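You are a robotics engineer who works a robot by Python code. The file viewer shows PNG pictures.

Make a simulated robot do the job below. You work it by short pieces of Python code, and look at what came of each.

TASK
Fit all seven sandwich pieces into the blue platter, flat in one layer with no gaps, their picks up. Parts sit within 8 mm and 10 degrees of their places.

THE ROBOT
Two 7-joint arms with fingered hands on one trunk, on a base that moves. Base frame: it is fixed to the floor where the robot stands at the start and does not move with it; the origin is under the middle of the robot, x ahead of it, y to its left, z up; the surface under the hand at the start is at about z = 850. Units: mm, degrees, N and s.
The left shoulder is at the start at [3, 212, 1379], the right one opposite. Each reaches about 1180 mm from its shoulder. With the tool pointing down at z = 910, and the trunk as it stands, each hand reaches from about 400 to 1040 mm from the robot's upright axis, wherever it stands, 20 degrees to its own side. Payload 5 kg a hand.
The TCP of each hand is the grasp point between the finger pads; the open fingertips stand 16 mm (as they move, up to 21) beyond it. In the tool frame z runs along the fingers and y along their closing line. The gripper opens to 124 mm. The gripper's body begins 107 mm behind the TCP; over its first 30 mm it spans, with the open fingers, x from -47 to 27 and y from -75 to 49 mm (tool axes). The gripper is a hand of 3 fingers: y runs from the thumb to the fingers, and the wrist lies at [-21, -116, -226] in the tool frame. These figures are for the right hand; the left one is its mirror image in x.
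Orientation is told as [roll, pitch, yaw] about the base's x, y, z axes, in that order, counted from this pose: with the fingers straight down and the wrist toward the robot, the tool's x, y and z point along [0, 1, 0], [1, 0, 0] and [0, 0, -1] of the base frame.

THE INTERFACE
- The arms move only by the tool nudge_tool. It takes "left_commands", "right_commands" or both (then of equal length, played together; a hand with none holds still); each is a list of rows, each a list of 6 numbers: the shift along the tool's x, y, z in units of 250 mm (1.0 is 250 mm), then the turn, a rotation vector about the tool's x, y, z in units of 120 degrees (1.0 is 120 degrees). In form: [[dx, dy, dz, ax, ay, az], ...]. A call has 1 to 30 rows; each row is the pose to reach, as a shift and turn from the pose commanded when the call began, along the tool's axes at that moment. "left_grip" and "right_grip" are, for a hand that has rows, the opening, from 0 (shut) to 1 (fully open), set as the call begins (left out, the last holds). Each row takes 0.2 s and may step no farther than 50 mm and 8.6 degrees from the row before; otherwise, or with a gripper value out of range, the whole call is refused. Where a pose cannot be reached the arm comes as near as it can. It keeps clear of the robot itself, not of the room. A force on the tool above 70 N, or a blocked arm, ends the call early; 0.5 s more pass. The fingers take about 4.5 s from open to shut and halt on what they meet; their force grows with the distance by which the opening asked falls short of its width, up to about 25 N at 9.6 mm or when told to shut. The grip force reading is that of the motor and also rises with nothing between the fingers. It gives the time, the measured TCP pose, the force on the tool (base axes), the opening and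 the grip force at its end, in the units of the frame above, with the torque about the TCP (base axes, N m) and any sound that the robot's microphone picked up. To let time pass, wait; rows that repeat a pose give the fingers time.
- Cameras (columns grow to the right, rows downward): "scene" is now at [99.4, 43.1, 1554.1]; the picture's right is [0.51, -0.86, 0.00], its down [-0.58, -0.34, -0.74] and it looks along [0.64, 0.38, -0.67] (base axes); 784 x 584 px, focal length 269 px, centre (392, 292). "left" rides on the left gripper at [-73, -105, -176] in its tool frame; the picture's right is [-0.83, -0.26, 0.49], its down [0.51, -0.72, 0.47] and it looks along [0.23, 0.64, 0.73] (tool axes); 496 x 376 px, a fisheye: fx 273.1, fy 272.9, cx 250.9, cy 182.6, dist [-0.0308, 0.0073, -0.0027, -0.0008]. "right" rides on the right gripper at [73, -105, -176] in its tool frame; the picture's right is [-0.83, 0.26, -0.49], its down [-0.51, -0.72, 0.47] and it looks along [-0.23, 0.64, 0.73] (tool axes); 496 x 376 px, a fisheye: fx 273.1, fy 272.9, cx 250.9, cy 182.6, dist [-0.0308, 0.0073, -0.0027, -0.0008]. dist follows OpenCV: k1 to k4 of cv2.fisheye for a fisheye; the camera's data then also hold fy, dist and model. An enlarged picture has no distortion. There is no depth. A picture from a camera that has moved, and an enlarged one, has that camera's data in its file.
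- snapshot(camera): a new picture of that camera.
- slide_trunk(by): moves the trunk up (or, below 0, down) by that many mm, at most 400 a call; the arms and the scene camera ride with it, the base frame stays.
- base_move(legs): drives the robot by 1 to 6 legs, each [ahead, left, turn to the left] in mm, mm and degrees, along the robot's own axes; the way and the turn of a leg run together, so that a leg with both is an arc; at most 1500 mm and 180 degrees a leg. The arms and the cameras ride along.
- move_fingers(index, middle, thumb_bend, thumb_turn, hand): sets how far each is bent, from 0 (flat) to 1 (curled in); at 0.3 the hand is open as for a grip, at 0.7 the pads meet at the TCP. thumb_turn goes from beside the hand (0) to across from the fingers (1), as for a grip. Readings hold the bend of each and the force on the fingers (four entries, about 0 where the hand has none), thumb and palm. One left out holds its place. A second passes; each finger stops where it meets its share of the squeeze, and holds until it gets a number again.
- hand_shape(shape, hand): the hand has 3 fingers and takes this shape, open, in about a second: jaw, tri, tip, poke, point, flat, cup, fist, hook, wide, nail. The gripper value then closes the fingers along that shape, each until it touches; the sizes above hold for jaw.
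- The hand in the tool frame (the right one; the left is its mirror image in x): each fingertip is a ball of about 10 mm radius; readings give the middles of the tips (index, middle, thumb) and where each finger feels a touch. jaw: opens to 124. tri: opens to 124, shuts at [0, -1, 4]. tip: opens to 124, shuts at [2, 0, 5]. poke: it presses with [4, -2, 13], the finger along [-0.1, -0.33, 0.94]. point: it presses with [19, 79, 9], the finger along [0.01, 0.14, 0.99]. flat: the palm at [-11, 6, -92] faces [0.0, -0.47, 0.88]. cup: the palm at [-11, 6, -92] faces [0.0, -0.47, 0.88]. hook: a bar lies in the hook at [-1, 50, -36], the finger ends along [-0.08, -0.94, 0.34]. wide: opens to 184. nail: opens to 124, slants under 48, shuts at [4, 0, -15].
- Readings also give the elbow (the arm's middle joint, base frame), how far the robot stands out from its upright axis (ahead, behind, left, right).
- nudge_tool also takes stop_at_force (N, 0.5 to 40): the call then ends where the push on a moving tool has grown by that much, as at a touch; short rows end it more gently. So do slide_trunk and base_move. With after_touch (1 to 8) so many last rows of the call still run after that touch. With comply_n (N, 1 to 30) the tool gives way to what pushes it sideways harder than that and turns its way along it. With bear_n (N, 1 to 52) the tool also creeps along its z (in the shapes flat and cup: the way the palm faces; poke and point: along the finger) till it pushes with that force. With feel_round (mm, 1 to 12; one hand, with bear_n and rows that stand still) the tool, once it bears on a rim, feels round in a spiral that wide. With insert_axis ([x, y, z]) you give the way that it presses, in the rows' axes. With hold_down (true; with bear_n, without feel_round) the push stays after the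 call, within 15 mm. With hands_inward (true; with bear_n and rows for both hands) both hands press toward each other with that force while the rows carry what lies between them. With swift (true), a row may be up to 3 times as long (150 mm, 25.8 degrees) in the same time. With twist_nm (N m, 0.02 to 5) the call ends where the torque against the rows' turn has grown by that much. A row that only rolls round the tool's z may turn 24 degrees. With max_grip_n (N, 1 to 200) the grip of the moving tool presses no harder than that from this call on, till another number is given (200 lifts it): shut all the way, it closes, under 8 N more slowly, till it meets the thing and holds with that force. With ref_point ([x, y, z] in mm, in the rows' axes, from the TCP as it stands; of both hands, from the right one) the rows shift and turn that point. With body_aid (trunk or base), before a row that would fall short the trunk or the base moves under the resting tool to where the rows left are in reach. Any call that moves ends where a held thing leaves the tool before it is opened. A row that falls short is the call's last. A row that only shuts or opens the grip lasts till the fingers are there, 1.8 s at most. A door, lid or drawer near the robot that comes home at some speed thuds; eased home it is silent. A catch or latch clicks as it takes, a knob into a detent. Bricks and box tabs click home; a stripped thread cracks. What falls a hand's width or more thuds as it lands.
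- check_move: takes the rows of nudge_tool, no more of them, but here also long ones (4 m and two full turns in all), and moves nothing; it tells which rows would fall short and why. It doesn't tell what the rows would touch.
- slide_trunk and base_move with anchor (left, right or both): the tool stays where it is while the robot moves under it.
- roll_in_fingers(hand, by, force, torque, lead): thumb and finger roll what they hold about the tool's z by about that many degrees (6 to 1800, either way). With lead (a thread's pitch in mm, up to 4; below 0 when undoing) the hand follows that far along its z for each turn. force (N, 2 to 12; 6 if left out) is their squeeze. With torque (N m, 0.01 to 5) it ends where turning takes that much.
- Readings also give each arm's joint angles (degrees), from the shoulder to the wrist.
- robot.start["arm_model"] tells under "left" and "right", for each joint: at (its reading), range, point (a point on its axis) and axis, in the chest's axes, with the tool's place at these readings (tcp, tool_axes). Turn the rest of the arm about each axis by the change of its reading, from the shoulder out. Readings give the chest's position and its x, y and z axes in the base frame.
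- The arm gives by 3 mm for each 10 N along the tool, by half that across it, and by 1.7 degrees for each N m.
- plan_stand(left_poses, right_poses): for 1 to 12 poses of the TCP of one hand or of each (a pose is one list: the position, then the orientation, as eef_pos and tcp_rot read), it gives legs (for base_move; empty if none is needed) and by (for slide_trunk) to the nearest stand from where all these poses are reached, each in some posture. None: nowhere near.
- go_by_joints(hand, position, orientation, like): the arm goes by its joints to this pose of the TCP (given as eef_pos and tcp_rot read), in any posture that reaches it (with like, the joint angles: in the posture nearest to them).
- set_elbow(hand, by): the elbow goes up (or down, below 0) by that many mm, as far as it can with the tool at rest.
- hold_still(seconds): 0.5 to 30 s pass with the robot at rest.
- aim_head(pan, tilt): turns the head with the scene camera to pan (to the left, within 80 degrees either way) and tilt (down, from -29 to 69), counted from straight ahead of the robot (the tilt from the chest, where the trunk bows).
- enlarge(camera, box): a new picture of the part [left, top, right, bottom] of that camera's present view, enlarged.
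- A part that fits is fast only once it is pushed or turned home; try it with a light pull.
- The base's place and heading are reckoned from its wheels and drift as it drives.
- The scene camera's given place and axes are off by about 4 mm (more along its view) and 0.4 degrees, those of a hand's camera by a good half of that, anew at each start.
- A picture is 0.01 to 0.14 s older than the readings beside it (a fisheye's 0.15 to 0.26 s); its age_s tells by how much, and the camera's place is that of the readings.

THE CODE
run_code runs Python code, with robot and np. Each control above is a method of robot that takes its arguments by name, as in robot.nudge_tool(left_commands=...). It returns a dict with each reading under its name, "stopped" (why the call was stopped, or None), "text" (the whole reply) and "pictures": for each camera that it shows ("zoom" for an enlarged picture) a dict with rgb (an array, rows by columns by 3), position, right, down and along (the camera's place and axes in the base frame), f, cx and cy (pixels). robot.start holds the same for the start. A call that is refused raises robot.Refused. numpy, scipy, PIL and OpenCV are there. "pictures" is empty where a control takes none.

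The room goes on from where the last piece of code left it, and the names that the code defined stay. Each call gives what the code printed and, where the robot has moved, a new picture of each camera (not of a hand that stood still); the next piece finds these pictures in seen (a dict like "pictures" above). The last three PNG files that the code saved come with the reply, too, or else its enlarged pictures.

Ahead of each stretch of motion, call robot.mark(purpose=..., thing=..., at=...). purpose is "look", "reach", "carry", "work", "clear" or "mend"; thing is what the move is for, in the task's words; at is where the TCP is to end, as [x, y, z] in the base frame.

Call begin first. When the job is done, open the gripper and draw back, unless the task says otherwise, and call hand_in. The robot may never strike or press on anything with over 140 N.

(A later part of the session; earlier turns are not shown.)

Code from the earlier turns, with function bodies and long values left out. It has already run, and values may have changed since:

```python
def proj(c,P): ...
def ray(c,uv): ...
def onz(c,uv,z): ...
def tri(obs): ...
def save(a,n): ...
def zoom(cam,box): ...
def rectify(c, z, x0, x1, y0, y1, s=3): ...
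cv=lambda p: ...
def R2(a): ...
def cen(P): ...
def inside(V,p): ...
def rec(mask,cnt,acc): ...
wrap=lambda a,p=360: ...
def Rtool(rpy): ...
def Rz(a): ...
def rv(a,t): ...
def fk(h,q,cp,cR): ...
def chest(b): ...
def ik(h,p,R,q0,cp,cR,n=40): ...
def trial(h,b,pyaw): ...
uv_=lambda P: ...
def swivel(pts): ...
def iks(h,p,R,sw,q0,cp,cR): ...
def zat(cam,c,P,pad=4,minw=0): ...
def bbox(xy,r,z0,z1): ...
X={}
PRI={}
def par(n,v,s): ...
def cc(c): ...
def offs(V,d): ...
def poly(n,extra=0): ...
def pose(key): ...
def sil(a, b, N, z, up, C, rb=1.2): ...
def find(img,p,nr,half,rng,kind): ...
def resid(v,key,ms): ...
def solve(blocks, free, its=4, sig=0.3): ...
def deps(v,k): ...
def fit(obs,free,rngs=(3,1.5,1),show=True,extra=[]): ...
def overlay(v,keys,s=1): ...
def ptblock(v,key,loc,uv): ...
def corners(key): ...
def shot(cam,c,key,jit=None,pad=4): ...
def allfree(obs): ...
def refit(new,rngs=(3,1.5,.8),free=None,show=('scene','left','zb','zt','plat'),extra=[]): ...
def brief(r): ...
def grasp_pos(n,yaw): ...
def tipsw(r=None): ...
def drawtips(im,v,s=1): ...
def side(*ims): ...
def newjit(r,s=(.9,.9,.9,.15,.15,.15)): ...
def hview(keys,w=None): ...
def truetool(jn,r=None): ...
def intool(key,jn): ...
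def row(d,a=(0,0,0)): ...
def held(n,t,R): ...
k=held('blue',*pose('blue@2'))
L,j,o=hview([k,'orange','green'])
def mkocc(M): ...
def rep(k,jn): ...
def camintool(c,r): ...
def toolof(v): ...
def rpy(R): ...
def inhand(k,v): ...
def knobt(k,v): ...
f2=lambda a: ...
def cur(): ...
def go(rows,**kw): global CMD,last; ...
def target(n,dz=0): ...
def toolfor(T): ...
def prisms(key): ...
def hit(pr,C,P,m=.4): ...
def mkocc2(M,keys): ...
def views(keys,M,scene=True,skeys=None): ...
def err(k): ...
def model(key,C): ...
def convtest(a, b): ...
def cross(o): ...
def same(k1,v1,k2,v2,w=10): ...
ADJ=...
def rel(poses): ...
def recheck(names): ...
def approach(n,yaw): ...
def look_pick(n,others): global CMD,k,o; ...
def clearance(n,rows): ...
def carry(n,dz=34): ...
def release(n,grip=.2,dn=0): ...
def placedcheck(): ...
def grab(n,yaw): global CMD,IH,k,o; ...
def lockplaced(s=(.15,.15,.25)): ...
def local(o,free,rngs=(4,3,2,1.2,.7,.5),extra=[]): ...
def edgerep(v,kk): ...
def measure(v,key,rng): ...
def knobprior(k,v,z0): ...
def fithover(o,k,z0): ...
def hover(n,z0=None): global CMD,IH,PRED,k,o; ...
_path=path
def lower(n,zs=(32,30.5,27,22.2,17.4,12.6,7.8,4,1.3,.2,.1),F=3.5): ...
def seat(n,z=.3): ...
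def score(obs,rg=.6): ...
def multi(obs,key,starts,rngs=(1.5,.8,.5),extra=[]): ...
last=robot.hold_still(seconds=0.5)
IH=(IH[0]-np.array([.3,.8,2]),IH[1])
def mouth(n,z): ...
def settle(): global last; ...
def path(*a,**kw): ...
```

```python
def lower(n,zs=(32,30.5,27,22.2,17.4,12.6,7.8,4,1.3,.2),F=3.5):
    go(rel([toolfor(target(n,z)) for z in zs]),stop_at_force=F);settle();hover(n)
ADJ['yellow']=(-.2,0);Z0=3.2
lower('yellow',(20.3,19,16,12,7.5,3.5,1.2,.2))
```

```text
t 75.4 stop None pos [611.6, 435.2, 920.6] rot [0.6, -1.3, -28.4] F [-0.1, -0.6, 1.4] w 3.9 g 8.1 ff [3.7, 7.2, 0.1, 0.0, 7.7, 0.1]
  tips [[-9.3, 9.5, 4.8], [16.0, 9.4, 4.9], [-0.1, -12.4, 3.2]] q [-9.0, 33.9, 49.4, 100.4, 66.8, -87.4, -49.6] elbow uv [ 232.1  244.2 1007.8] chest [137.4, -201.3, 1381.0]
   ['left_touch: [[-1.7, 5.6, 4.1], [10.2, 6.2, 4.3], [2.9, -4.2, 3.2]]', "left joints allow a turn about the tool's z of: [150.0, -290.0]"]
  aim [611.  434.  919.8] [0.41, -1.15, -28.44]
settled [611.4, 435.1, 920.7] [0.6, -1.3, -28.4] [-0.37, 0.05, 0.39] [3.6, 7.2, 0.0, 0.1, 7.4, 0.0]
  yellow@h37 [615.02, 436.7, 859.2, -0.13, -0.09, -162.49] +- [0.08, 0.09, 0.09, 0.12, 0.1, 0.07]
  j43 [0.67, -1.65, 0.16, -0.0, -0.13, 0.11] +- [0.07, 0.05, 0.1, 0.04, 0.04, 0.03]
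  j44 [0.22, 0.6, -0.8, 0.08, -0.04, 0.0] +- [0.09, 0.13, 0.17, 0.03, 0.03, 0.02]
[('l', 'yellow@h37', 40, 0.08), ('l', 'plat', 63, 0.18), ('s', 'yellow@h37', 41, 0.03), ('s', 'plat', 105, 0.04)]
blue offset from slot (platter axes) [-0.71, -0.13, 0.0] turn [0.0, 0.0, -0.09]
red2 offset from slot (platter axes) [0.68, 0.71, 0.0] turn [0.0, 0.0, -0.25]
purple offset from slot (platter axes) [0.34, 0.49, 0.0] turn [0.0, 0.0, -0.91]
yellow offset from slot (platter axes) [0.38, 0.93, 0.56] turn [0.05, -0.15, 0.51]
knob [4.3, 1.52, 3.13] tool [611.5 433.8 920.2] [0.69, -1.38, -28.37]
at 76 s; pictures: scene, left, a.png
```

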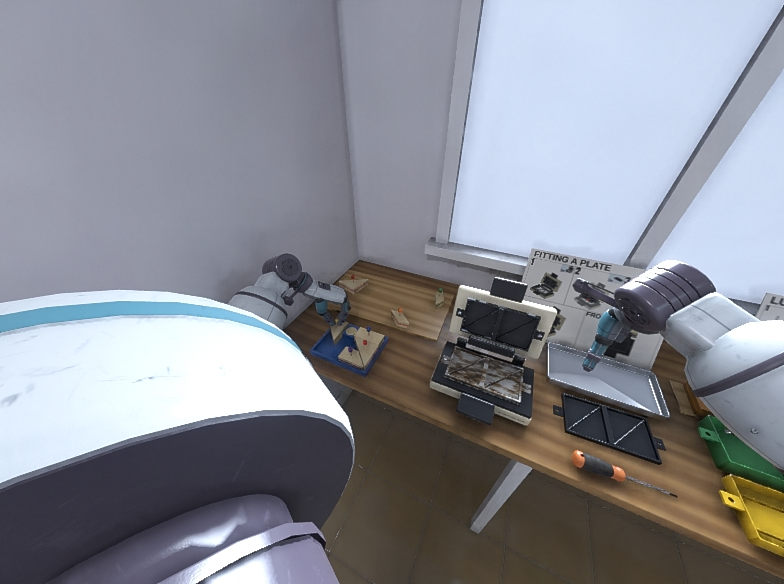

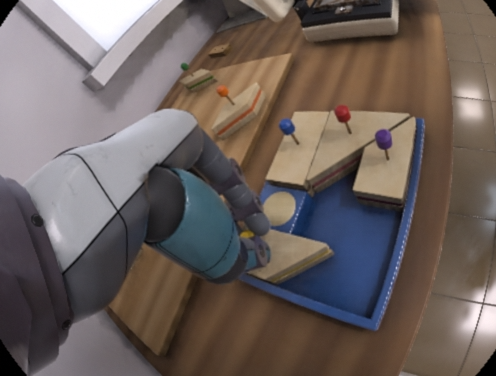

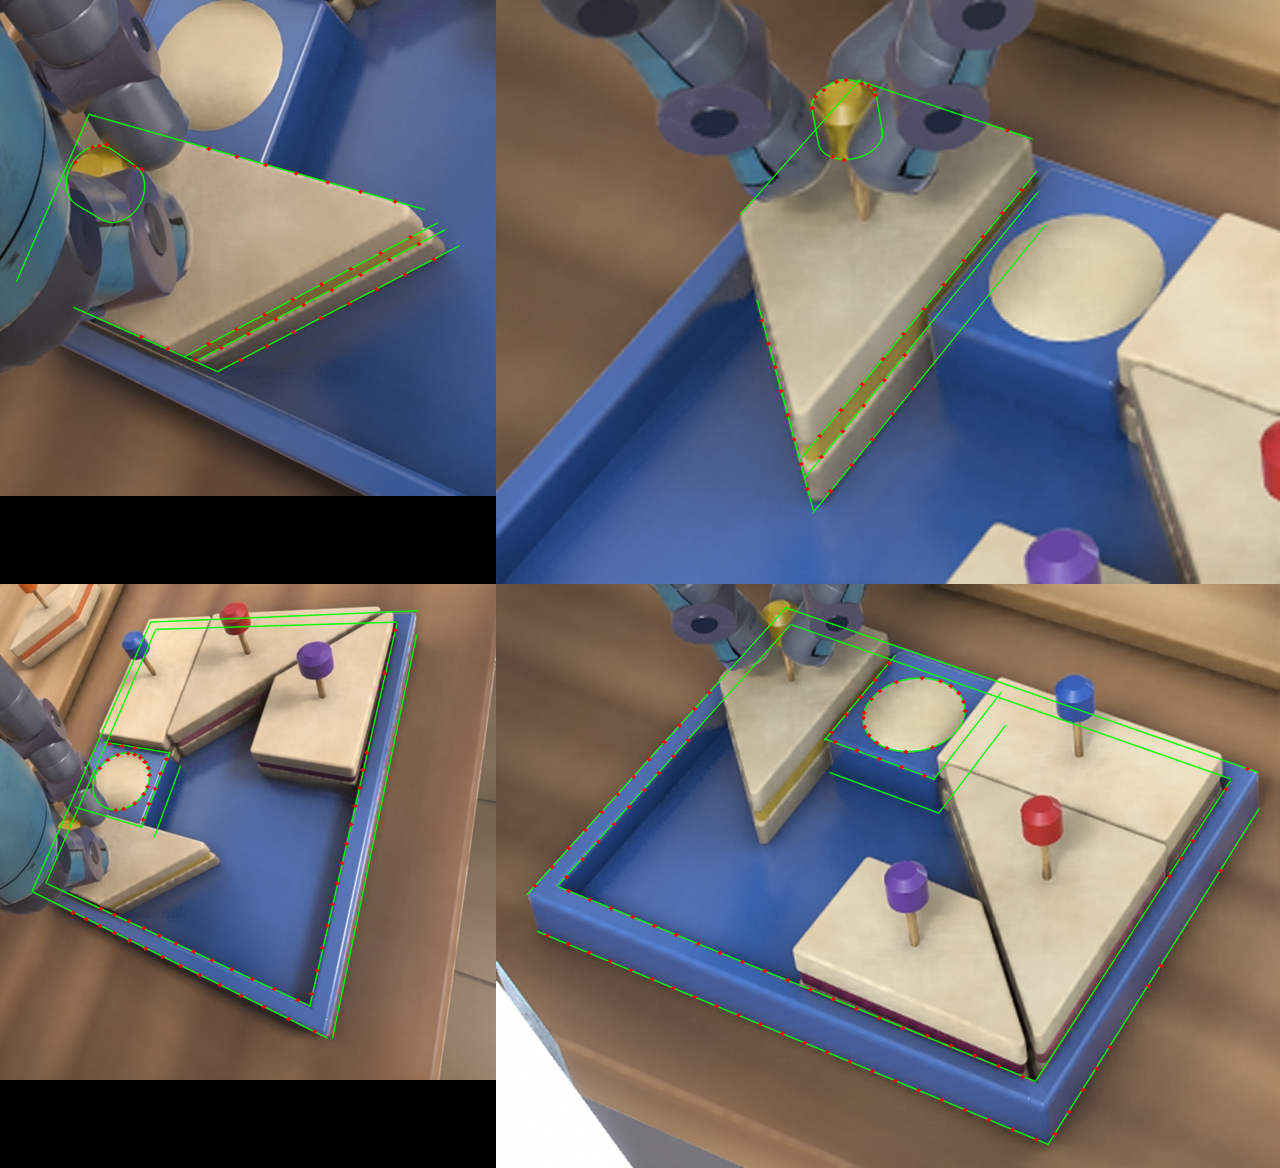

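```python
release('yellow');approach('red1',48);settle()
look_pick('red1',[])
lockplaced((1,1,1.5));placedcheck();lockplaced()
```

```text
t 78.8 stop None pos [609.7, 433.9, 949.0] rot [0.6, -1.3, -28.4] F [-0.9, -0.1, 0.5] w 24.6 g 0.1 ff [0.1, 0.1, 0.0, 0.0, 0.0, 0.0]
  tips [[-7.6, 22.1, 5.8], [15.6, 22.8, 5.3], [-0.1, -23.4, 2.8]] q [-9.0, 35.4, 50.5, 102.3, 67.9, -89.3, -47.2] elbow uv [ 233.9  251.6 1015.1] chest [137.4, -201.4, 1381.0]
   ["left joints allow a turn about the tool's z of: [150.0, -300.0]"]
  aim [611.5 433.8 950.2] [0.69, -1.38, -28.37]
t 82.3 stop None pos [823.9, 587.1, 951.8] rot [0.1, 0.4, 47.6] F [-0.5, -0.4, -0.4] w 24.6 g 0.1 ff [0.0, 0.0, 0.0, 0.1, 0.0, 0.1]
  tips [[-7.6, 22.1, 5.8], [15.6, 22.8, 5.3], [-0.5, -23.3, 3.6]] q [23.6, 40.7, 29.9, 75.2, 12.7, -76.5, 19.8] elbow uv [ 436.9  186.1 1050.2] chest [138.4, -200.8, 1380.4]
   ["left joints allow a turn about the tool's z of: [100.0, -110.0]"]
  aim [824.8 586.6 952.2] [0.0, 0.0, 48.0]
settled [823.8, 587.2, 951.8] [0.1, 0.3, 47.5] [-0.37, -0.24, 0.33] [0.0, 0.1, 0.0, 0.1, 0.1, 0.1]
res [('l', 'red1@b39', 55, 0.03)]
  red1@b39 [822.49, 589.33, 2.66] +- [0.01, 0.01, 0.13]
  j45 [1.35, -0.17, -0.37, 0.02, -0.11, 0.0] +- [0.12, 0.22, 0.32, 0.12, 0.12, 0.12]
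moved [-0.0, 0.0, -0.01]
aim was [824.8 586.6 952.2]
knob [3.57, 0.4, 28.67] tool [825.  586.8 951.6] [-0.07, 0.37, 47.54]
res [('s', 'plat', 116, 0.03), ('s', 'blue@in', 43, 0.03), ('s', 'red2@in', 45, 0.04), ('s', 'purple@in', 47, 0.04), ('s', 'yellow@in', 57, 0.04)]
  j46 [0.18, 0.47, -0.52, -0.01, -0.05, -0.01] +- [0.14, 0.2, 0.24, 0.04, 0.03, 0.03]
  blue@in [660.85, 329.48, -73.06] +- [0.09, 0.08, 0.16]
  red2@in [613.62, 296.78, 106.85] +- [0.08, 0.08, 0.1]
  purple@in [564.2, 308.93, -73.91] +- [0.07, 0.09, 0.11]
  yellow@in [615.12, 437.32, -163.09] +- [0.09, 0.08, 0.11]
blue offset from slot (platter axes) [-1.01, 0.01, 0.0] turn [0.0, 0.0, -0.06]
red2 offset from slot (platter axes) [0.39, 0.84, 0.0] turn [0.0, 0.0, -0.15]
purple offset from slot (platter axes) [0.11, 0.59, 0.0] turn [0.0, 0.0, -0.92]
yellow offset from slot (platter axes) [-0.18, 1.21, 0.0] turn [0.0, 0.0, -0.09]
at 83 s; pictures: scene, left, a.png, b.png
```

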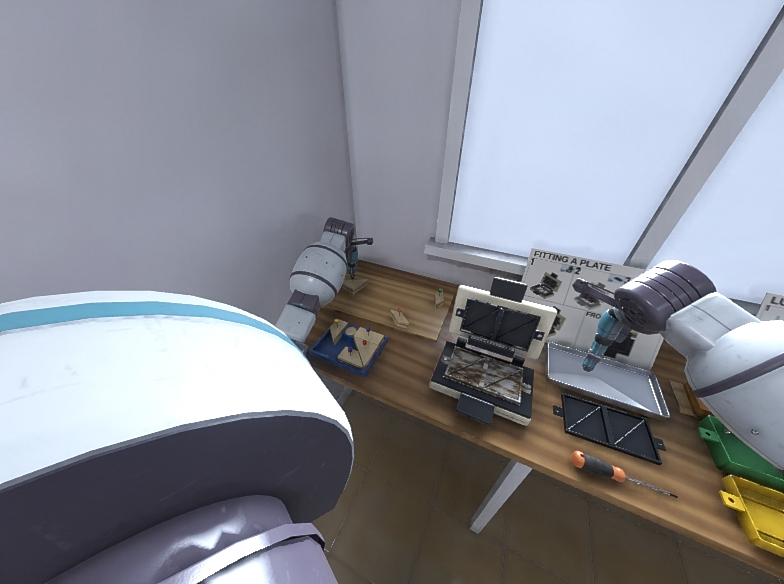

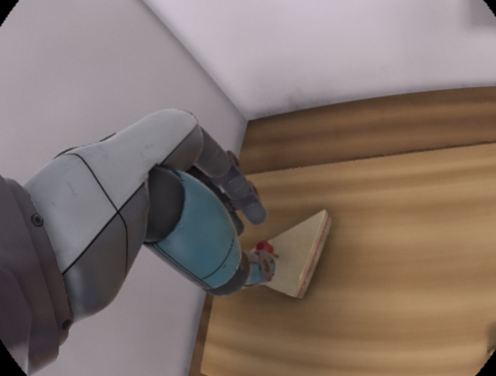

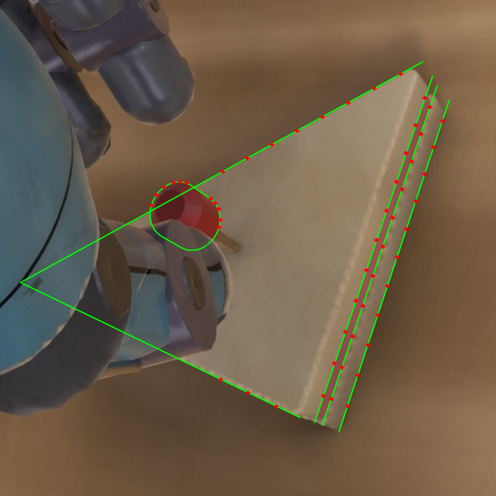

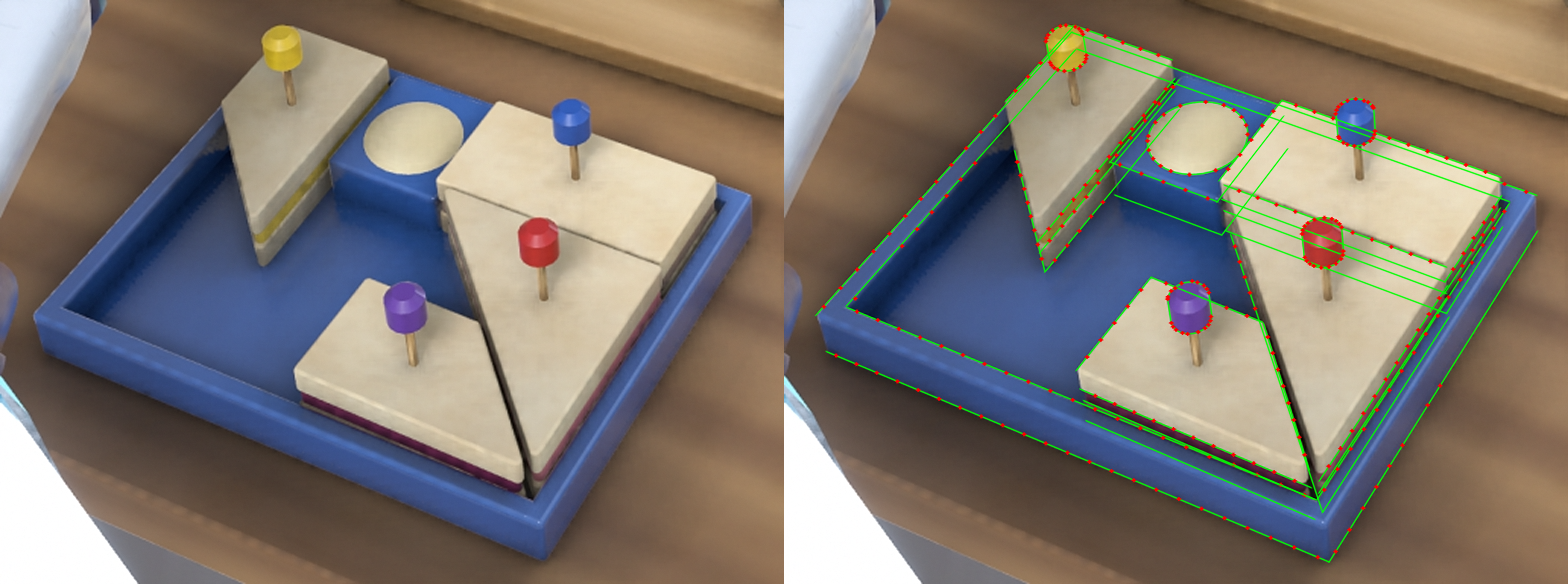

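```python
grab('red1',48)
ff=last['left_finger forces'];assert min(ff[0],ff[1],ff[4])>1.5
Z0=knobt(k,o[0][0])[2]-.3
ADJ['red1']=(.5,.5)
carry('red1',35);settle();hover('red1')
```

```text
t 83.7 stop None pos [823.4, 588.0, 927.2] rot [0.0, 0.0, 48.0] F [0.3, 0.5, 0.0] w 24.6 g 0.0 ff [0.0, 0.1, 0.0, 0.0, 0.0, 0.1]
  tips [[-7.6, 22.1, 5.8], [15.6, 22.8, 5.3], [0.1, -22.6, 3.3]] q [22.7, 39.6, 30.0, 74.0, 11.8, -73.7, 20.4] elbow uv [ 433.1  185.1 1044.9] chest [138.3, -200.7, 1380.4]
   ["left joints allow a turn about the tool's z of: [90.0, -100.0]"]
  aim [824.8 586.6 927.2] [0.0, 0.0, 48.0]
t 85.6 stop None pos [823.5, 588.1, 927.1] rot [0.0, -0.1, 48.0] F [0.3, -0.2, -0.3] w 1.6 g 6.2 ff [4.4, 4.2, 0.0, 0.0, 5.1, 0.0]
  tips [[-8.4, 7.3, 4.9], [15.6, 11.1, 4.4], [0.0, -14.0, 4.0]] q [22.7, 39.6, 30.0, 74.1, 11.8, -73.7, 20.4] elbow uv [ 433.1  185.1 1044.9] chest [138.4, -200.6, 1380.3]
   ['left_mean force: [0.14, 0.01, 0.34]', 'left_touch: [[-0.9, 4.0, 5.1], [10.0, 5.9, 4.6], [3.3, -5.3, 4.3]]', 'right_mean force: [0.12, -0.08, -0.23]', "left joints allow a turn about the tool's z of: [90.0, -100.0]"]
  aim [824.8 586.6 927.2] [0.0, 0.0, 48.0]
res [('l', 'red1@h40', 47, 0.01)]
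  red1@h40 [820.34, 588.85, 864.97, -0.52, 0.13, 3.03] +- [0.79, 0.79, 0.29, 0.33, 0.3, 0.22]
  j47 [0.77, 0.17, -0.57, 0.01, -0.03, -0.0] +- [0.77, 0.77, 0.44, 0.15, 0.15, 0.15]
knob [5.16, 0.36, 4.53] turned 0.37
18 (18.6, 'yellow@in', 14.6) [  0.2  -0.4 -28. ]
t 89.5 stop None pos [541.4, 404.1, 955.8] rot [0.2, -0.2, -27.8] F [-0.2, -0.4, -0.8] w 1.5 g 5.8 ff [3.7, 5.5, 0.0, 0.1, 5.2, 0.0]
  tips [[-9.3, 6.0, 4.0], [15.6, 11.1, 4.4], [0.3, -13.8, 3.6]] q [-13.2, 28.7, 56.7, 112.4, 67.3, -94.5, -45.8] elbow uv [178.2 231.3 990.6] chest [138.6, -200.8, 1380.2]
   ['left_touch: [[-1.9, 3.4, 5.4], [10.3, 6.5, 5.5], [2.9, -5.1, 3.0]]', "left joints allow a turn about the tool's z of: [160.0, -310.0]"]
  aim [542.3 405.  956.1] [0.22, -0.44, -28.0]
settled [541.4, 404.2, 956.0] [0.2, -0.2, -27.8] [0.12, 0.04, -0.47] [3.6, 5.6, 0.1, 0.0, 5.2, 0.0]
  red1@h41 [544.22, 409.66, 893.16, 2.33, 1.52, -73.26] +- [0.08, 0.1, 0.12, 0.11, 0.12, 0.07]
  j48 [1.59, 0.64, 0.53, -0.0, -0.08, 0.09] +- [0.06, 0.09, 0.11, 0.05, 0.03, 0.03]
  j49 [0.19, 0.79, -1.12, 0.07, -0.04, 0.02] +- [0.09, 0.14, 0.19, 0.03, 0.03, 0.02]
[('l', 'red1@h41', 46, 0.06), ('l', 'plat', 50, 0.14), ('s', 'red1@h41', 56, 0.03), ('s', 'plat', 92, 0.04)]
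blue offset from slot (platter axes) [-0.82, -0.23, 0.0] turn [0.0, 0.0, -0.1]
red2 offset from slot (platter axes) [0.63, 0.66, 0.0] turn [0.0, 0.0, -0.22]
purple offset from slot (platter axes) [0.28, 0.46, 0.0] turn [0.0, 0.0, -0.87]
yellow offset from slot (platter axes) [-0.09, 1.13, 0.0] turn [0.0, 0.0, -0.1]
red1 offset from slot (platter axes) [-0.48, -0.71, 34.52] turn [-0.78, 2.67, -0.27]
knob [4.79, 0.2, 3.89] tool [543.3 403.1 955. ] [0.27, -0.13, -27.76]
at 90 s; pictures: scene, left, a.png
```

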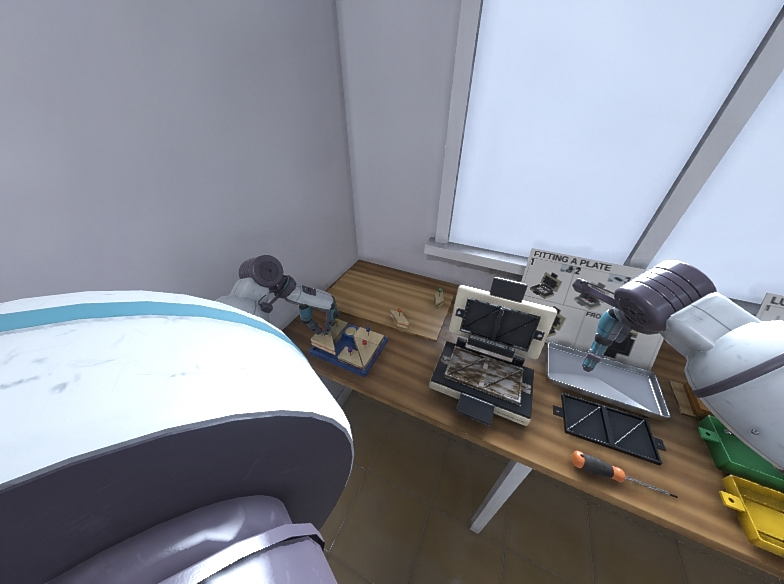

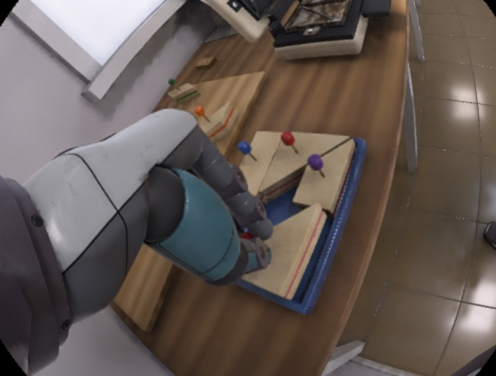

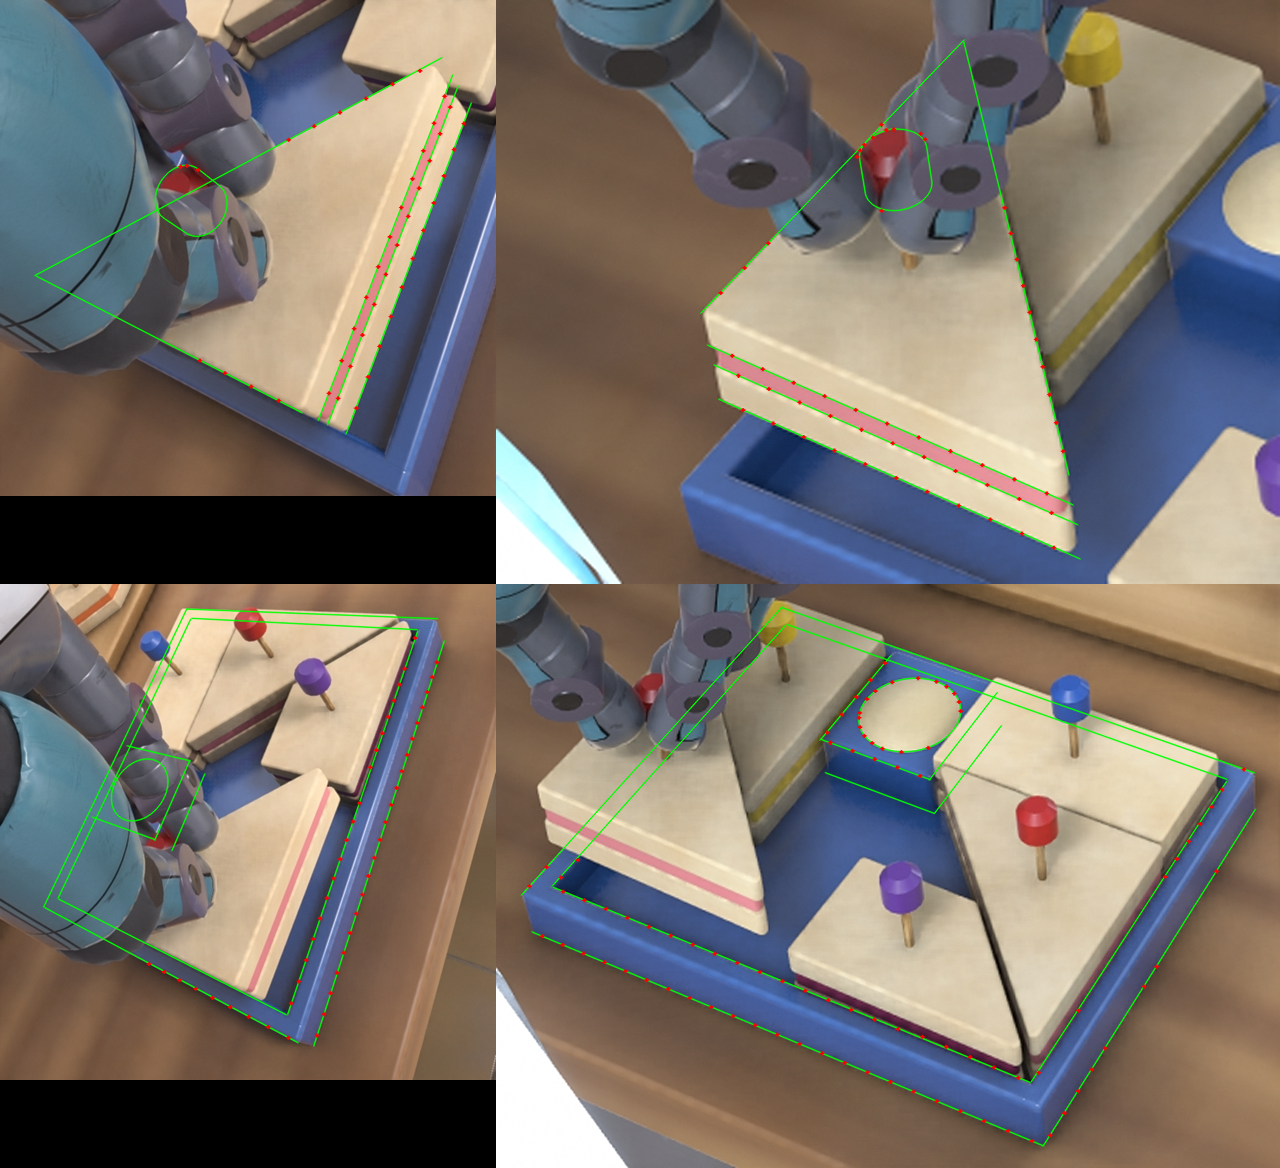

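```python
def lower(n,zs=(32,30.5,27,22.2,17.4,12.6,7.8,4,1.3,.3),F=3.5,end=None):
    a0=np.array(ADJ[n],float);ps=[]
    for z in zs:
        if end is not None:ADJ[n]=a0+(np.array(end)-a0)*np.clip((10-z)/7,0,1)
        ps.append(toolfor(target(n,z)))
    go(rel(ps),stop_at_force=F);settle();hover(n)
lower('red1',(33,31,27,22.2,17.4,12.6,7.8,4,1.3,.3),end=(-.5,-.5))
```

```text
t 92.3 stop None pos [540.4, 408.1, 921.7] rot [-0.8, -2.9, -27.3] F [-0.2, 1.1, 0.0] w 1.5 g 6.1 ff [3.7, 5.6, 0.1, 0.1, 5.2, 0.0]
  tips [[-9.3, 6.0, 4.0], [15.6, 11.1, 4.4], [0.3, -13.8, 3.6]] q [-13.3, 26.2, 56.6, 109.2, 68.0, -91.4, -49.8] elbow uv [171.7 218.5 982. ] chest [138.7, -200.7, 1380.2]
   ['left_touch: [[-2.3, 3.0, 4.6], [9.7, 5.6, 5.3], [2.9, -5.2, 3.6]]', "left joints allow a turn about the tool's z of: [160.0, -310.0]"]
  aim [541.3 406.1 920.9] [-1.08, -2.56, -27.46]
settled [540.4, 408.1, 921.8] [-0.8, -2.9, -27.3] [-0.07, -0.09, -0.46] [3.9, 5.3, 0.0, 0.1, 4.8, 0.0]
  red1@h43 [545.17, 411.6, 859.03, 0.28, -0.67, -72.66] +- [0.09, 0.09, 0.11, 0.11, 0.14, 0.07]
  j50 [1.71, 0.96, 1.2, 0.04, -0.11, 0.15] +- [0.06, 0.07, 0.11, 0.04, 0.03, 0.03]
  j51 [0.19, 0.81, -1.0, 0.05, -0.04, 0.01] +- [0.09, 0.13, 0.19, 0.03, 0.03, 0.02]
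[('l', 'red1@h43', 36, 0.09), ('l', 'plat', 46, 0.13), ('s', 'red1@h43', 46, 0.03), ('s', 'plat', 86, 0.04)]
blue offset from slot (platter axes) [-0.87, -0.17, 0.0] turn [0.0, 0.0, -0.08]
red2 offset from slot (platter axes) [0.56, 0.73, 0.0] turn [0.0, 0.0, -0.28]
purple offset from slot (platter axes) [0.21, 0.45, 0.0] turn [0.0, 0.0, -0.89]
yellow offset from slot (platter axes) [-0.16, 1.28, 0.0] turn [0.0, 0.0, -0.07]
red1 offset from slot (platter axes) [-1.06, 1.77, 0.39] turn [0.72, 0.07, 0.34]
knob [4.76, 0.11, 4.15] tool [542.1 407.3 921.2] [-0.66, -2.78, -27.21]
at 93 s; pictures: scene, left, a.png
```

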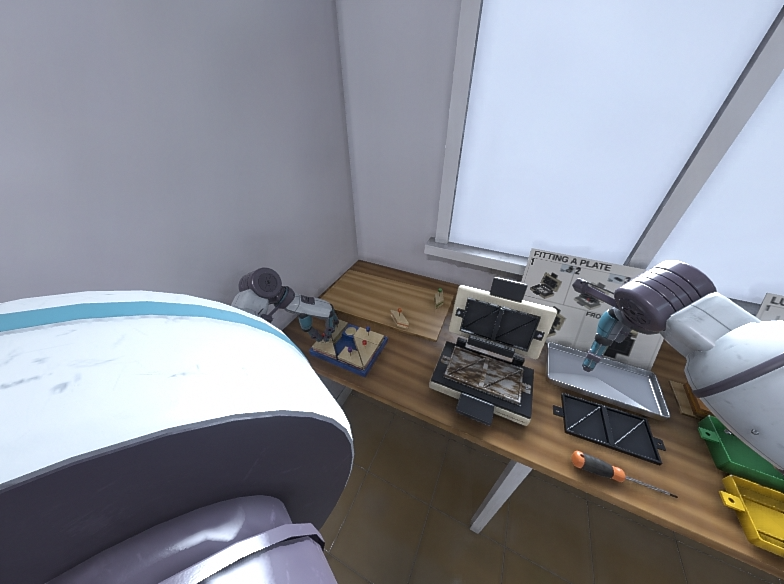

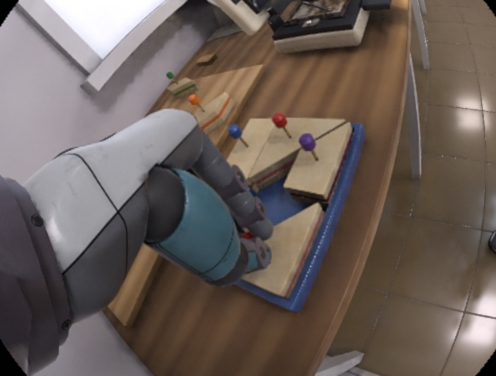

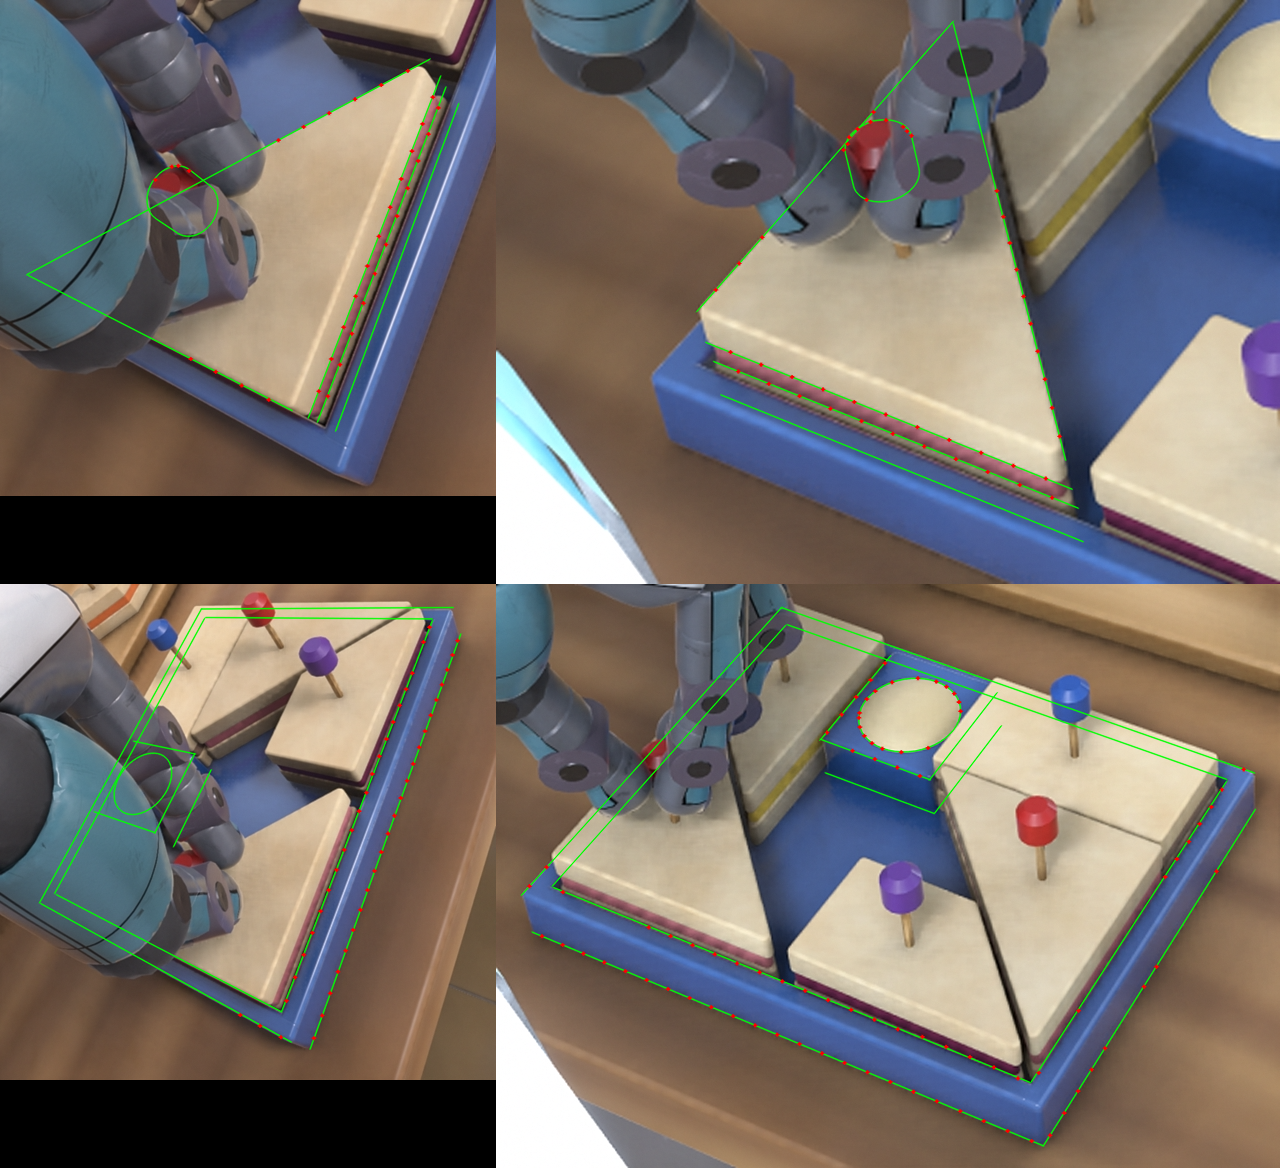

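```python
def seat(n,z=.5):
    T=toolfor(target(n,z));T1=toolfor(target(n,z+.2));go(rel([T1,T]),stop_at_force=3.5);hover(n)
ADJ['red1']=(-1.0,-.2)
seat('red1')
d,w=err(k);assert np.abs(d).max()<1.5 and np.abs(w).max()<1.5
recheck(['green','orange'])
release('red1');approach('green',-14);settle()
look_pick('green',[])
lockplaced((1,1,1.5));placedcheck();lockplaced()
```

```text
t 93.5 stop None pos [539.6, 407.6, 920.9] rot [-1.4, -2.5, -27.7] F [0.4, 0.2, -0.1] w 1.5 g 5.6 ff [4.0, 5.6, 0.0, 0.1, 4.8, 0.0]
  tips [[-9.3, 6.0, 4.0], [15.6, 11.1, 4.4], [0.1, -13.3, 2.9]] q [-13.3, 26.6, 56.4, 108.8, 68.5, -92.0, -49.7] elbow uv [171.9 222.1 983.4] chest [138.8, -200.7, 1380.2]
   ['left_touch: [[-2.2, 3.0, 5.5], [11.1, 5.9, 4.3], [2.0, -4.9, 3.0]]', "left joints allow a turn about the tool's z of: [160.0, -310.0]"]
  aim [541.5 406.6 921.4] [-1.22, -2.32, -27.53]
  red1@h45 [544.16, 410.16, 859.08, 0.22, -0.48, -72.18] +- [0.1, 0.09, 0.11, 0.1, 0.15, 0.07]
  j52 [0.83, 0.52, -0.1, 0.12, -0.12, 0.19] +- [0.06, 0.08, 0.12, 0.04, 0.03, 0.03]
  j53 [0.13, 0.84, -0.89, 0.02, -0.06, -0.01] +- [0.09, 0.13, 0.19, 0.03, 0.03, 0.02]
[('l', 'red1@h45', 34, 0.06), ('l', 'plat', 37, 0.06), ('s', 'red1@h45', 37, 0.03), ('s', 'plat', 92, 0.03)]
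blue offset from slot (platter axes) [-0.96, -0.04, 0.0] turn [0.0, 0.0, -0.08]
red2 offset from slot (platter axes) [0.44, 0.76, 0.0] turn [0.0, 0.0, -0.21]
purple offset from slot (platter axes) [0.06, 0.48, 0.0] turn [0.0, 0.0, -0.9]
yellow offset from slot (platter axes) [-0.22, 1.26, 0.0] turn [0.0, 0.0, -0.08]
red1 offset from slot (platter axes) [0.52, 0.09, 0.44] turn [0.52, 0.07, 0.81]
knob [4.58, 0.23, 4.48] tool [541.2 406.2 921.6] [-1.19, -2.48, -27.73]
red1 offset from slot (platter axes) [0.52, 0.09, 0.44] turn [0.52, 0.07, 0.81]
res [('s', 'green@b47', 51, 0.04), ('s', 'orange@b48', 69, 0.02), ('s', 'plat', 97, 0.04)]
  j54 [0.0, 0.65, -0.45, -0.02, -0.0, -0.01] +- [0.12, 0.17, 0.27, 0.03, 0.03, 0.03]
  green@b47 [988.52, 267.47, -6.26] +- [0.3, 0.22, 0.12]
  orange@b48 [796.26, 309.29, 110.85] +- [0.13, 0.14, 0.09]
green moved [-0.35, 0.21, -0.09]
orange moved [-0.27, 0.33, -0.04]
t 96.4 stop None pos [540.4, 407.1, 950.8] rot [-1.4, -2.5, -27.7] F [-0.4, 0.6, -0.2] w 26.0 g 0.1 ff [0.1, 0.1, 0.1, 0.0, 0.0, 0.0]
  tips [[-7.2, 22.1, 4.8], [16.4, 23.2, 5.1], [0.4, -22.7, 2.7]] q [-12.8, 28.0, 57.8, 110.4, 69.5, -94.4, -47.2] elbow uv [182.4 228.8 987.7] chest [138.3, -200.8, 1380.4]
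   ["left joints allow a turn about the tool's z of: [160.0, -310.0]"]
  aim [541.2 406.2 951.6] [-1.19, -2.48, -27.73]
t 100.2 stop None pos [986.2, 263.9, 949.9] rot [-0.1, 0.5, -14.1] F [-0.3, -0.5, 0.5] w 26.0 g 0.3 ff [0.0, 0.0, 0.0, 0.1, 0.0, 0.0]
  tips [[-7.2, 22.1, 4.8], [16.4, 23.2, 5.1], [0.4, -22.7, 2.7]] q [38.7, 32.7, 7.4, 72.4, 38.1, -75.9, -22.0] elbow uv [ 512.4   83.5 1059.6] chest [137.9, -200.7, 1380.6]
   ["left joints allow a turn about the tool's z of: [70.0, -150.0]"]
  aim [987.5 264.  952.2] [0.0, 0.0, -14.0]
settled [986.3, 263.8, 950.0] [-0.1, 0.4, -14.1] [0.04, 0.04, -0.15] [0.0, 0.0, 0.1, 0.1, 0.0, 0.0]
res [('l', 'green@b49', 29, 0.06)]
  green@b49 [988.87, 267.26, -6.02] +- [0.01, 0.01, 0.14]
  j55 [-0.34, -0.86, 1.39, 0.09, 0.07, -0.09] +- [0.34, 0.17, 0.52, 0.11, 0.12, 0.13]
moved [0.0, 0.0, 0.15]
aim was [987.5 264.  952.2]
knob [6.15, 2.91, 29.19] tool [984.8 261.9 952.1] [0.0, 0.52, -14.24]
res [('s', 'plat', 40, 0.03), ('s', 'blue@in', 18, 0.03), ('s', 'red2@in', 36, 0.03), ('s', 'purple@in', 12, 0.01), ('s', 'yellow@in', 11, 0.1), ('s', 'red1@in', 9, 0.09)]
  j56 [0.19, 0.2, -0.14, -0.01, -0.01, -0.01] +- [0.23, 0.36, 0.49, 0.05, 0.04, 0.04]
  blue@in [660.9, 329.48, -73.05] +- [0.18, 0.12, 0.29]
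  red2@in [613.76, 296.8, 106.78] +- [0.12, 0.09, 0.13]
  purple@in [564.2, 308.74, -73.91] +- [0.17, 0.17, 0.24]
  yellow@in [614.84, 437.27, -163.15] +- [0.22, 0.25, 0.96]
  red1@in [545.12, 411.8, -72.15] +- [0.18, 0.24, 1.5]
blue offset from slot (platter axes) [-1.0, 0.06, 0.0] turn [0.0, 0.0, -0.05]
red2 offset from slot (platter axes) [0.41, 0.98, 0.0] turn [0.0, 0.0, -0.22]
purple offset from slot (platter axes) [0.3, 0.53, 0.0] turn [0.0, 0.0, -0.91]
yellow offset from slot (platter axes) [-0.22, 0.93, 0.0] turn [0.0, 0.0, -0.15]
red1 offset from slot (platter axes) [-0.77, 1.49, 0.0] turn [0.0, 0.0, 0.84]
at 101 s; pictures: scene, left, a.png, b.png
```

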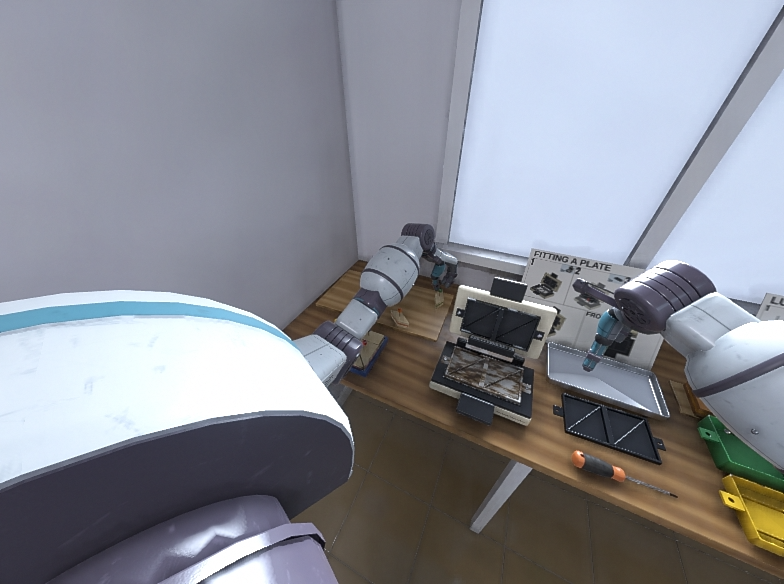

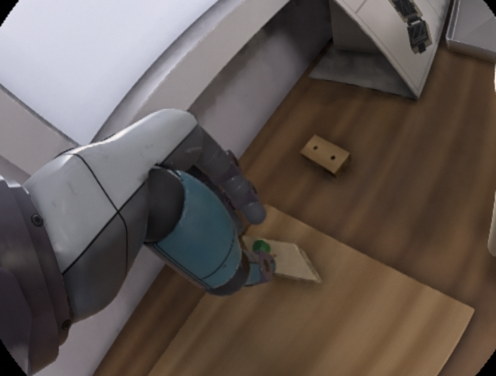

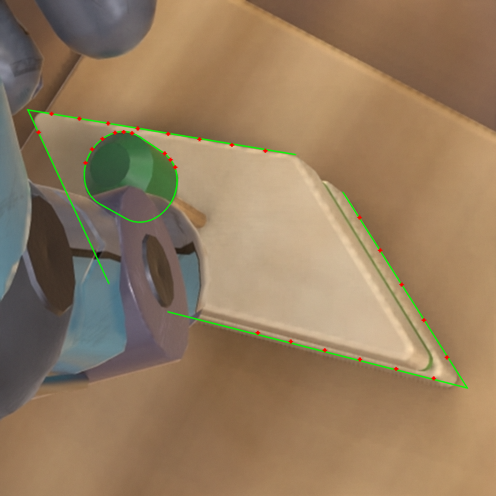

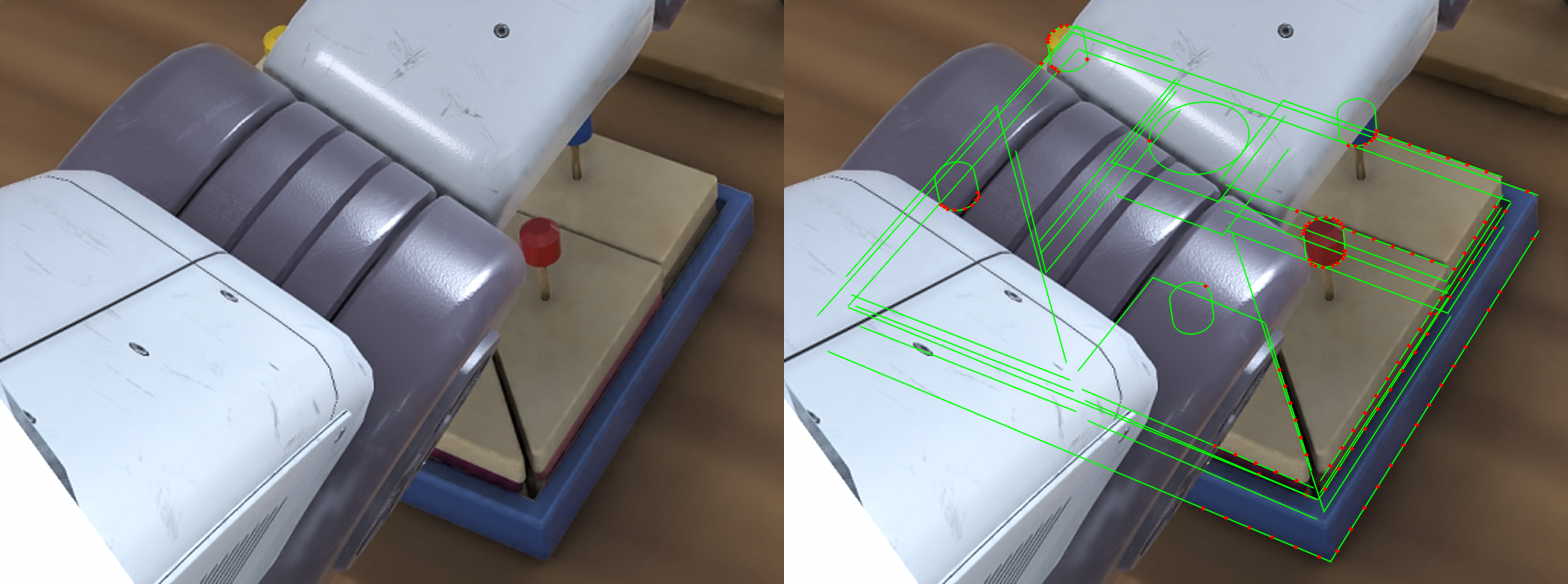

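```python
for q,v in {'blue@in':[660.85,329.48,-73.06],'red2@in':[613.62,296.78,106.85],'purple@in':[564.2,308.93,-73.91],'yellow@in':[615.12,437.32,-163.09],'red1@in':[544.0,410.1,-72.5]}.items():X[q]=np.array(v)
lockplaced();PRI['red1@in']=(X['red1@in'].copy(),np.array([1,1,1.5]))
grab('green',-14)
ff=last['left_finger forces'];assert min(ff[0],ff[1],ff[4])>1.5
Z0=knobt(k,o[0][0])[2]-.3
print(rpy(toolfor(target('green',35))[1]))
```

```text
t 101.7 stop None pos [989.6, 265.0, 925.6] rot [0.0, -0.2, -13.7] F [-0.3, -0.8, -0.2] w 26.0 g 0.1 ff [0.1, 0.0, 0.1, 0.1, 0.1, 0.0]
  tips [[-7.2, 22.1, 4.8], [16.4, 23.2, 5.1], [0.4, -22.7, 2.7]] q [37.8, 32.0, 7.5, 70.5, 38.0, -72.8, -23.0] elbow uv [ 503.9   79.8 1053. ] chest [137.9, -200.8, 1380.6]
   ["left joints allow a turn about the tool's z of: [70.0, -150.0]"]
  aim [987.5 264.  927.2] [0.0, 0.0, -14.0]
t 103.6 stop None pos [989.7, 265.2, 925.7] rot [0.0, -0.2, -13.7] F [0.4, -0.1, -0.3] w 3.8 g 5.5 ff [3.4, 2.2, 0.0, 0.1, 4.5, 0.1]
  tips [[-8.5, 9.6, 4.7], [15.9, 10.3, 4.9], [-0.7, -13.6, 3.3]] q [37.8, 32.1, 7.5, 70.6, 38.0, -72.8, -23.0] elbow uv [ 503.9   79.8 1053. ] chest [138.0, -200.7, 1380.6]
   ['left_mean force: [-0.05, 0.2, 0.18]', 'left_touch: [[-2.1, 4.8, 5.2], [9.1, 4.9, 5.2], [2.3, -4.9, 3.3]]', 'right_mean force: [0.04, 0.19, -0.01]', "left joints allow a turn about the tool's z of: [70.0, -150.0]"]
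  aim [987.5 264.  927.2] [0.0, 0.0, -14.0]
res [('l', 'green@h50', 20, 0.05)]
  green@h50 [990.09, 268.57, 864.83, -0.12, -0.62, -6.27] +- [0.82, 0.8, 0.3, 0.35, 0.51, 0.42]
  j57 [-0.44, -0.47, 0.63, -0.01, 0.02, 0.0] +- [0.78, 0.78, 0.81, 0.15, 0.15, 0.15]
knob [3.5, 1.05, 3.81] turned -0.25
[-0.1  0.6  9.6]
at 104 s; pictures: scene, left, a.png
```

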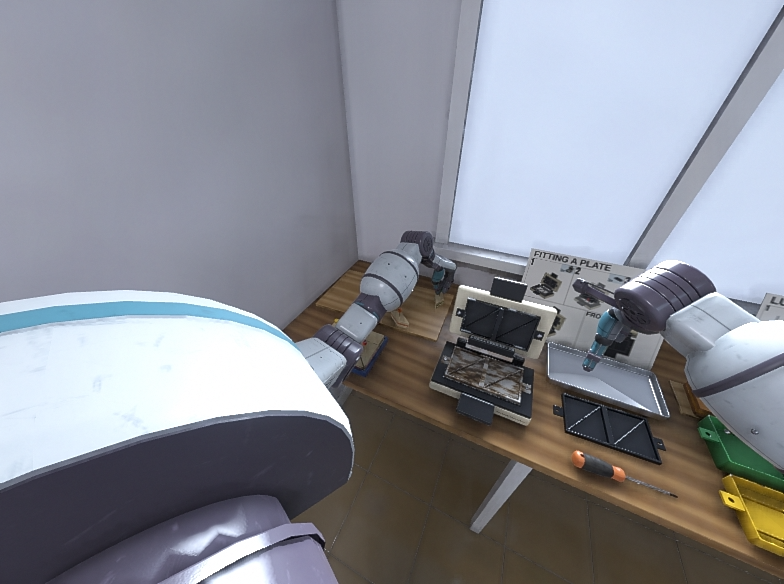

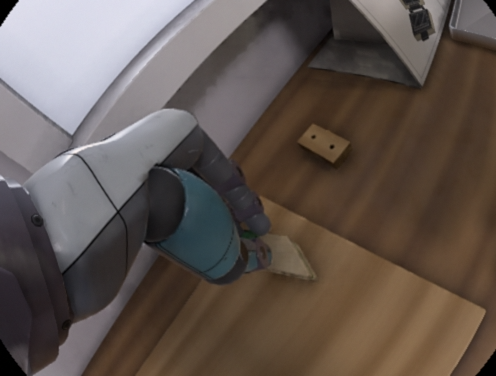

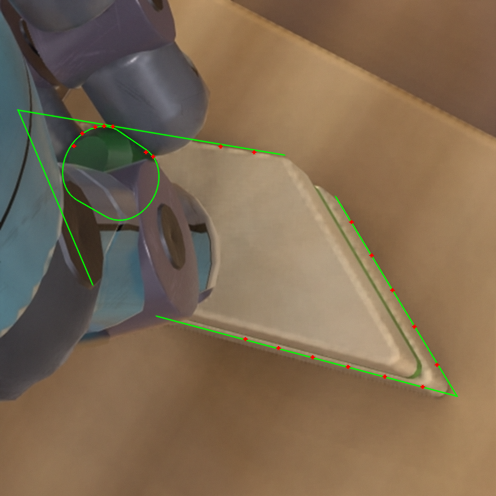

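```python
ADJ['green']=(.4,.8)
carry('green',34);settle();hover('green')
```

```text
19 (18.0, 'red1@in', 16.8) [-0.1  0.6  9.6]
t 107.8 stop None pos [571.6, 373.6, 950.6] rot [-0.3, 0.5, 9.7] F [0.4, 1.0, 0.7] w 2.7 g 5.4 ff [3.7, 2.8, 0.1, 0.0, 4.3, 0.0]
  tips [[-7.1, 9.9, 5.3], [15.2, 9.4, 5.2], [-0.7, -13.6, 3.3]] q [-10.6, 21.2, 50.8, 123.3, 39.9, -88.0, -9.6] elbow uv [167.1 175.7 956.2] chest [136.7, -200.8, 1382.1]
   ['left_touch: [[-1.9, 5.5, 5.3], [9.6, 4.8, 5.2], [2.4, -5.6, 3.9]]', "left joints allow a turn about the tool's z of: [200.0, -260.0]"]
  aim [571.8 372.5 954.5] [-0.12, 0.59, 9.64]
settled [571.3, 373.3, 950.5] [-0.3, 0.5, 9.7] [0.24, -0.09, -0.64] [3.8, 2.9, 0.0, 0.0, 4.2, 0.1]
  green@h51 [569.91, 376.99, 888.91, 0.02, 3.11, 18.81] +- [0.11, 0.16, 0.24, 0.19, 0.15, 0.11]
  j58 [2.25, -0.48, -0.39, -0.01, -0.06, 0.03] +- [0.06, 0.07, 0.09, 0.04, 0.04, 0.03]
  j59 [0.14, 0.48, -0.58, 0.04, -0.05, 0.0] +- [0.09, 0.12, 0.18, 0.03, 0.03, 0.02]
[('l', 'green@h51', 21, 0.05), ('l', 'plat', 30, 0.22), ('s', 'green@h51', 38, 0.07), ('s', 'plat', 84, 0.06)]
blue offset from slot (platter axes) [-0.71, 0.02, 0.0] turn [0.0, 0.0, -0.07]
red2 offset from slot (platter axes) [0.71, 0.78, 0.0] turn [0.0, 0.0, -0.11]
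purple offset from slot (platter axes) [0.32, 0.5, 0.0] turn [0.0, 0.0, -0.9]
yellow offset from slot (platter axes) [-0.22, 1.1, 0.0] turn [0.0, 0.0, -0.15]
red1 offset from slot (platter axes) [0.15, -0.09, 0.0] turn [0.0, 0.0, 0.78]
green offset from slot (platter axes) [-1.53, -1.94, 30.27] turn [-2.96, 0.97, 1.81]
knob [3.64, 0.67, 3.46] tool [573.  373.3 950.3] [-0.37, 0.52, 9.66]
at 108 s; pictures: scene, left, a.png
```

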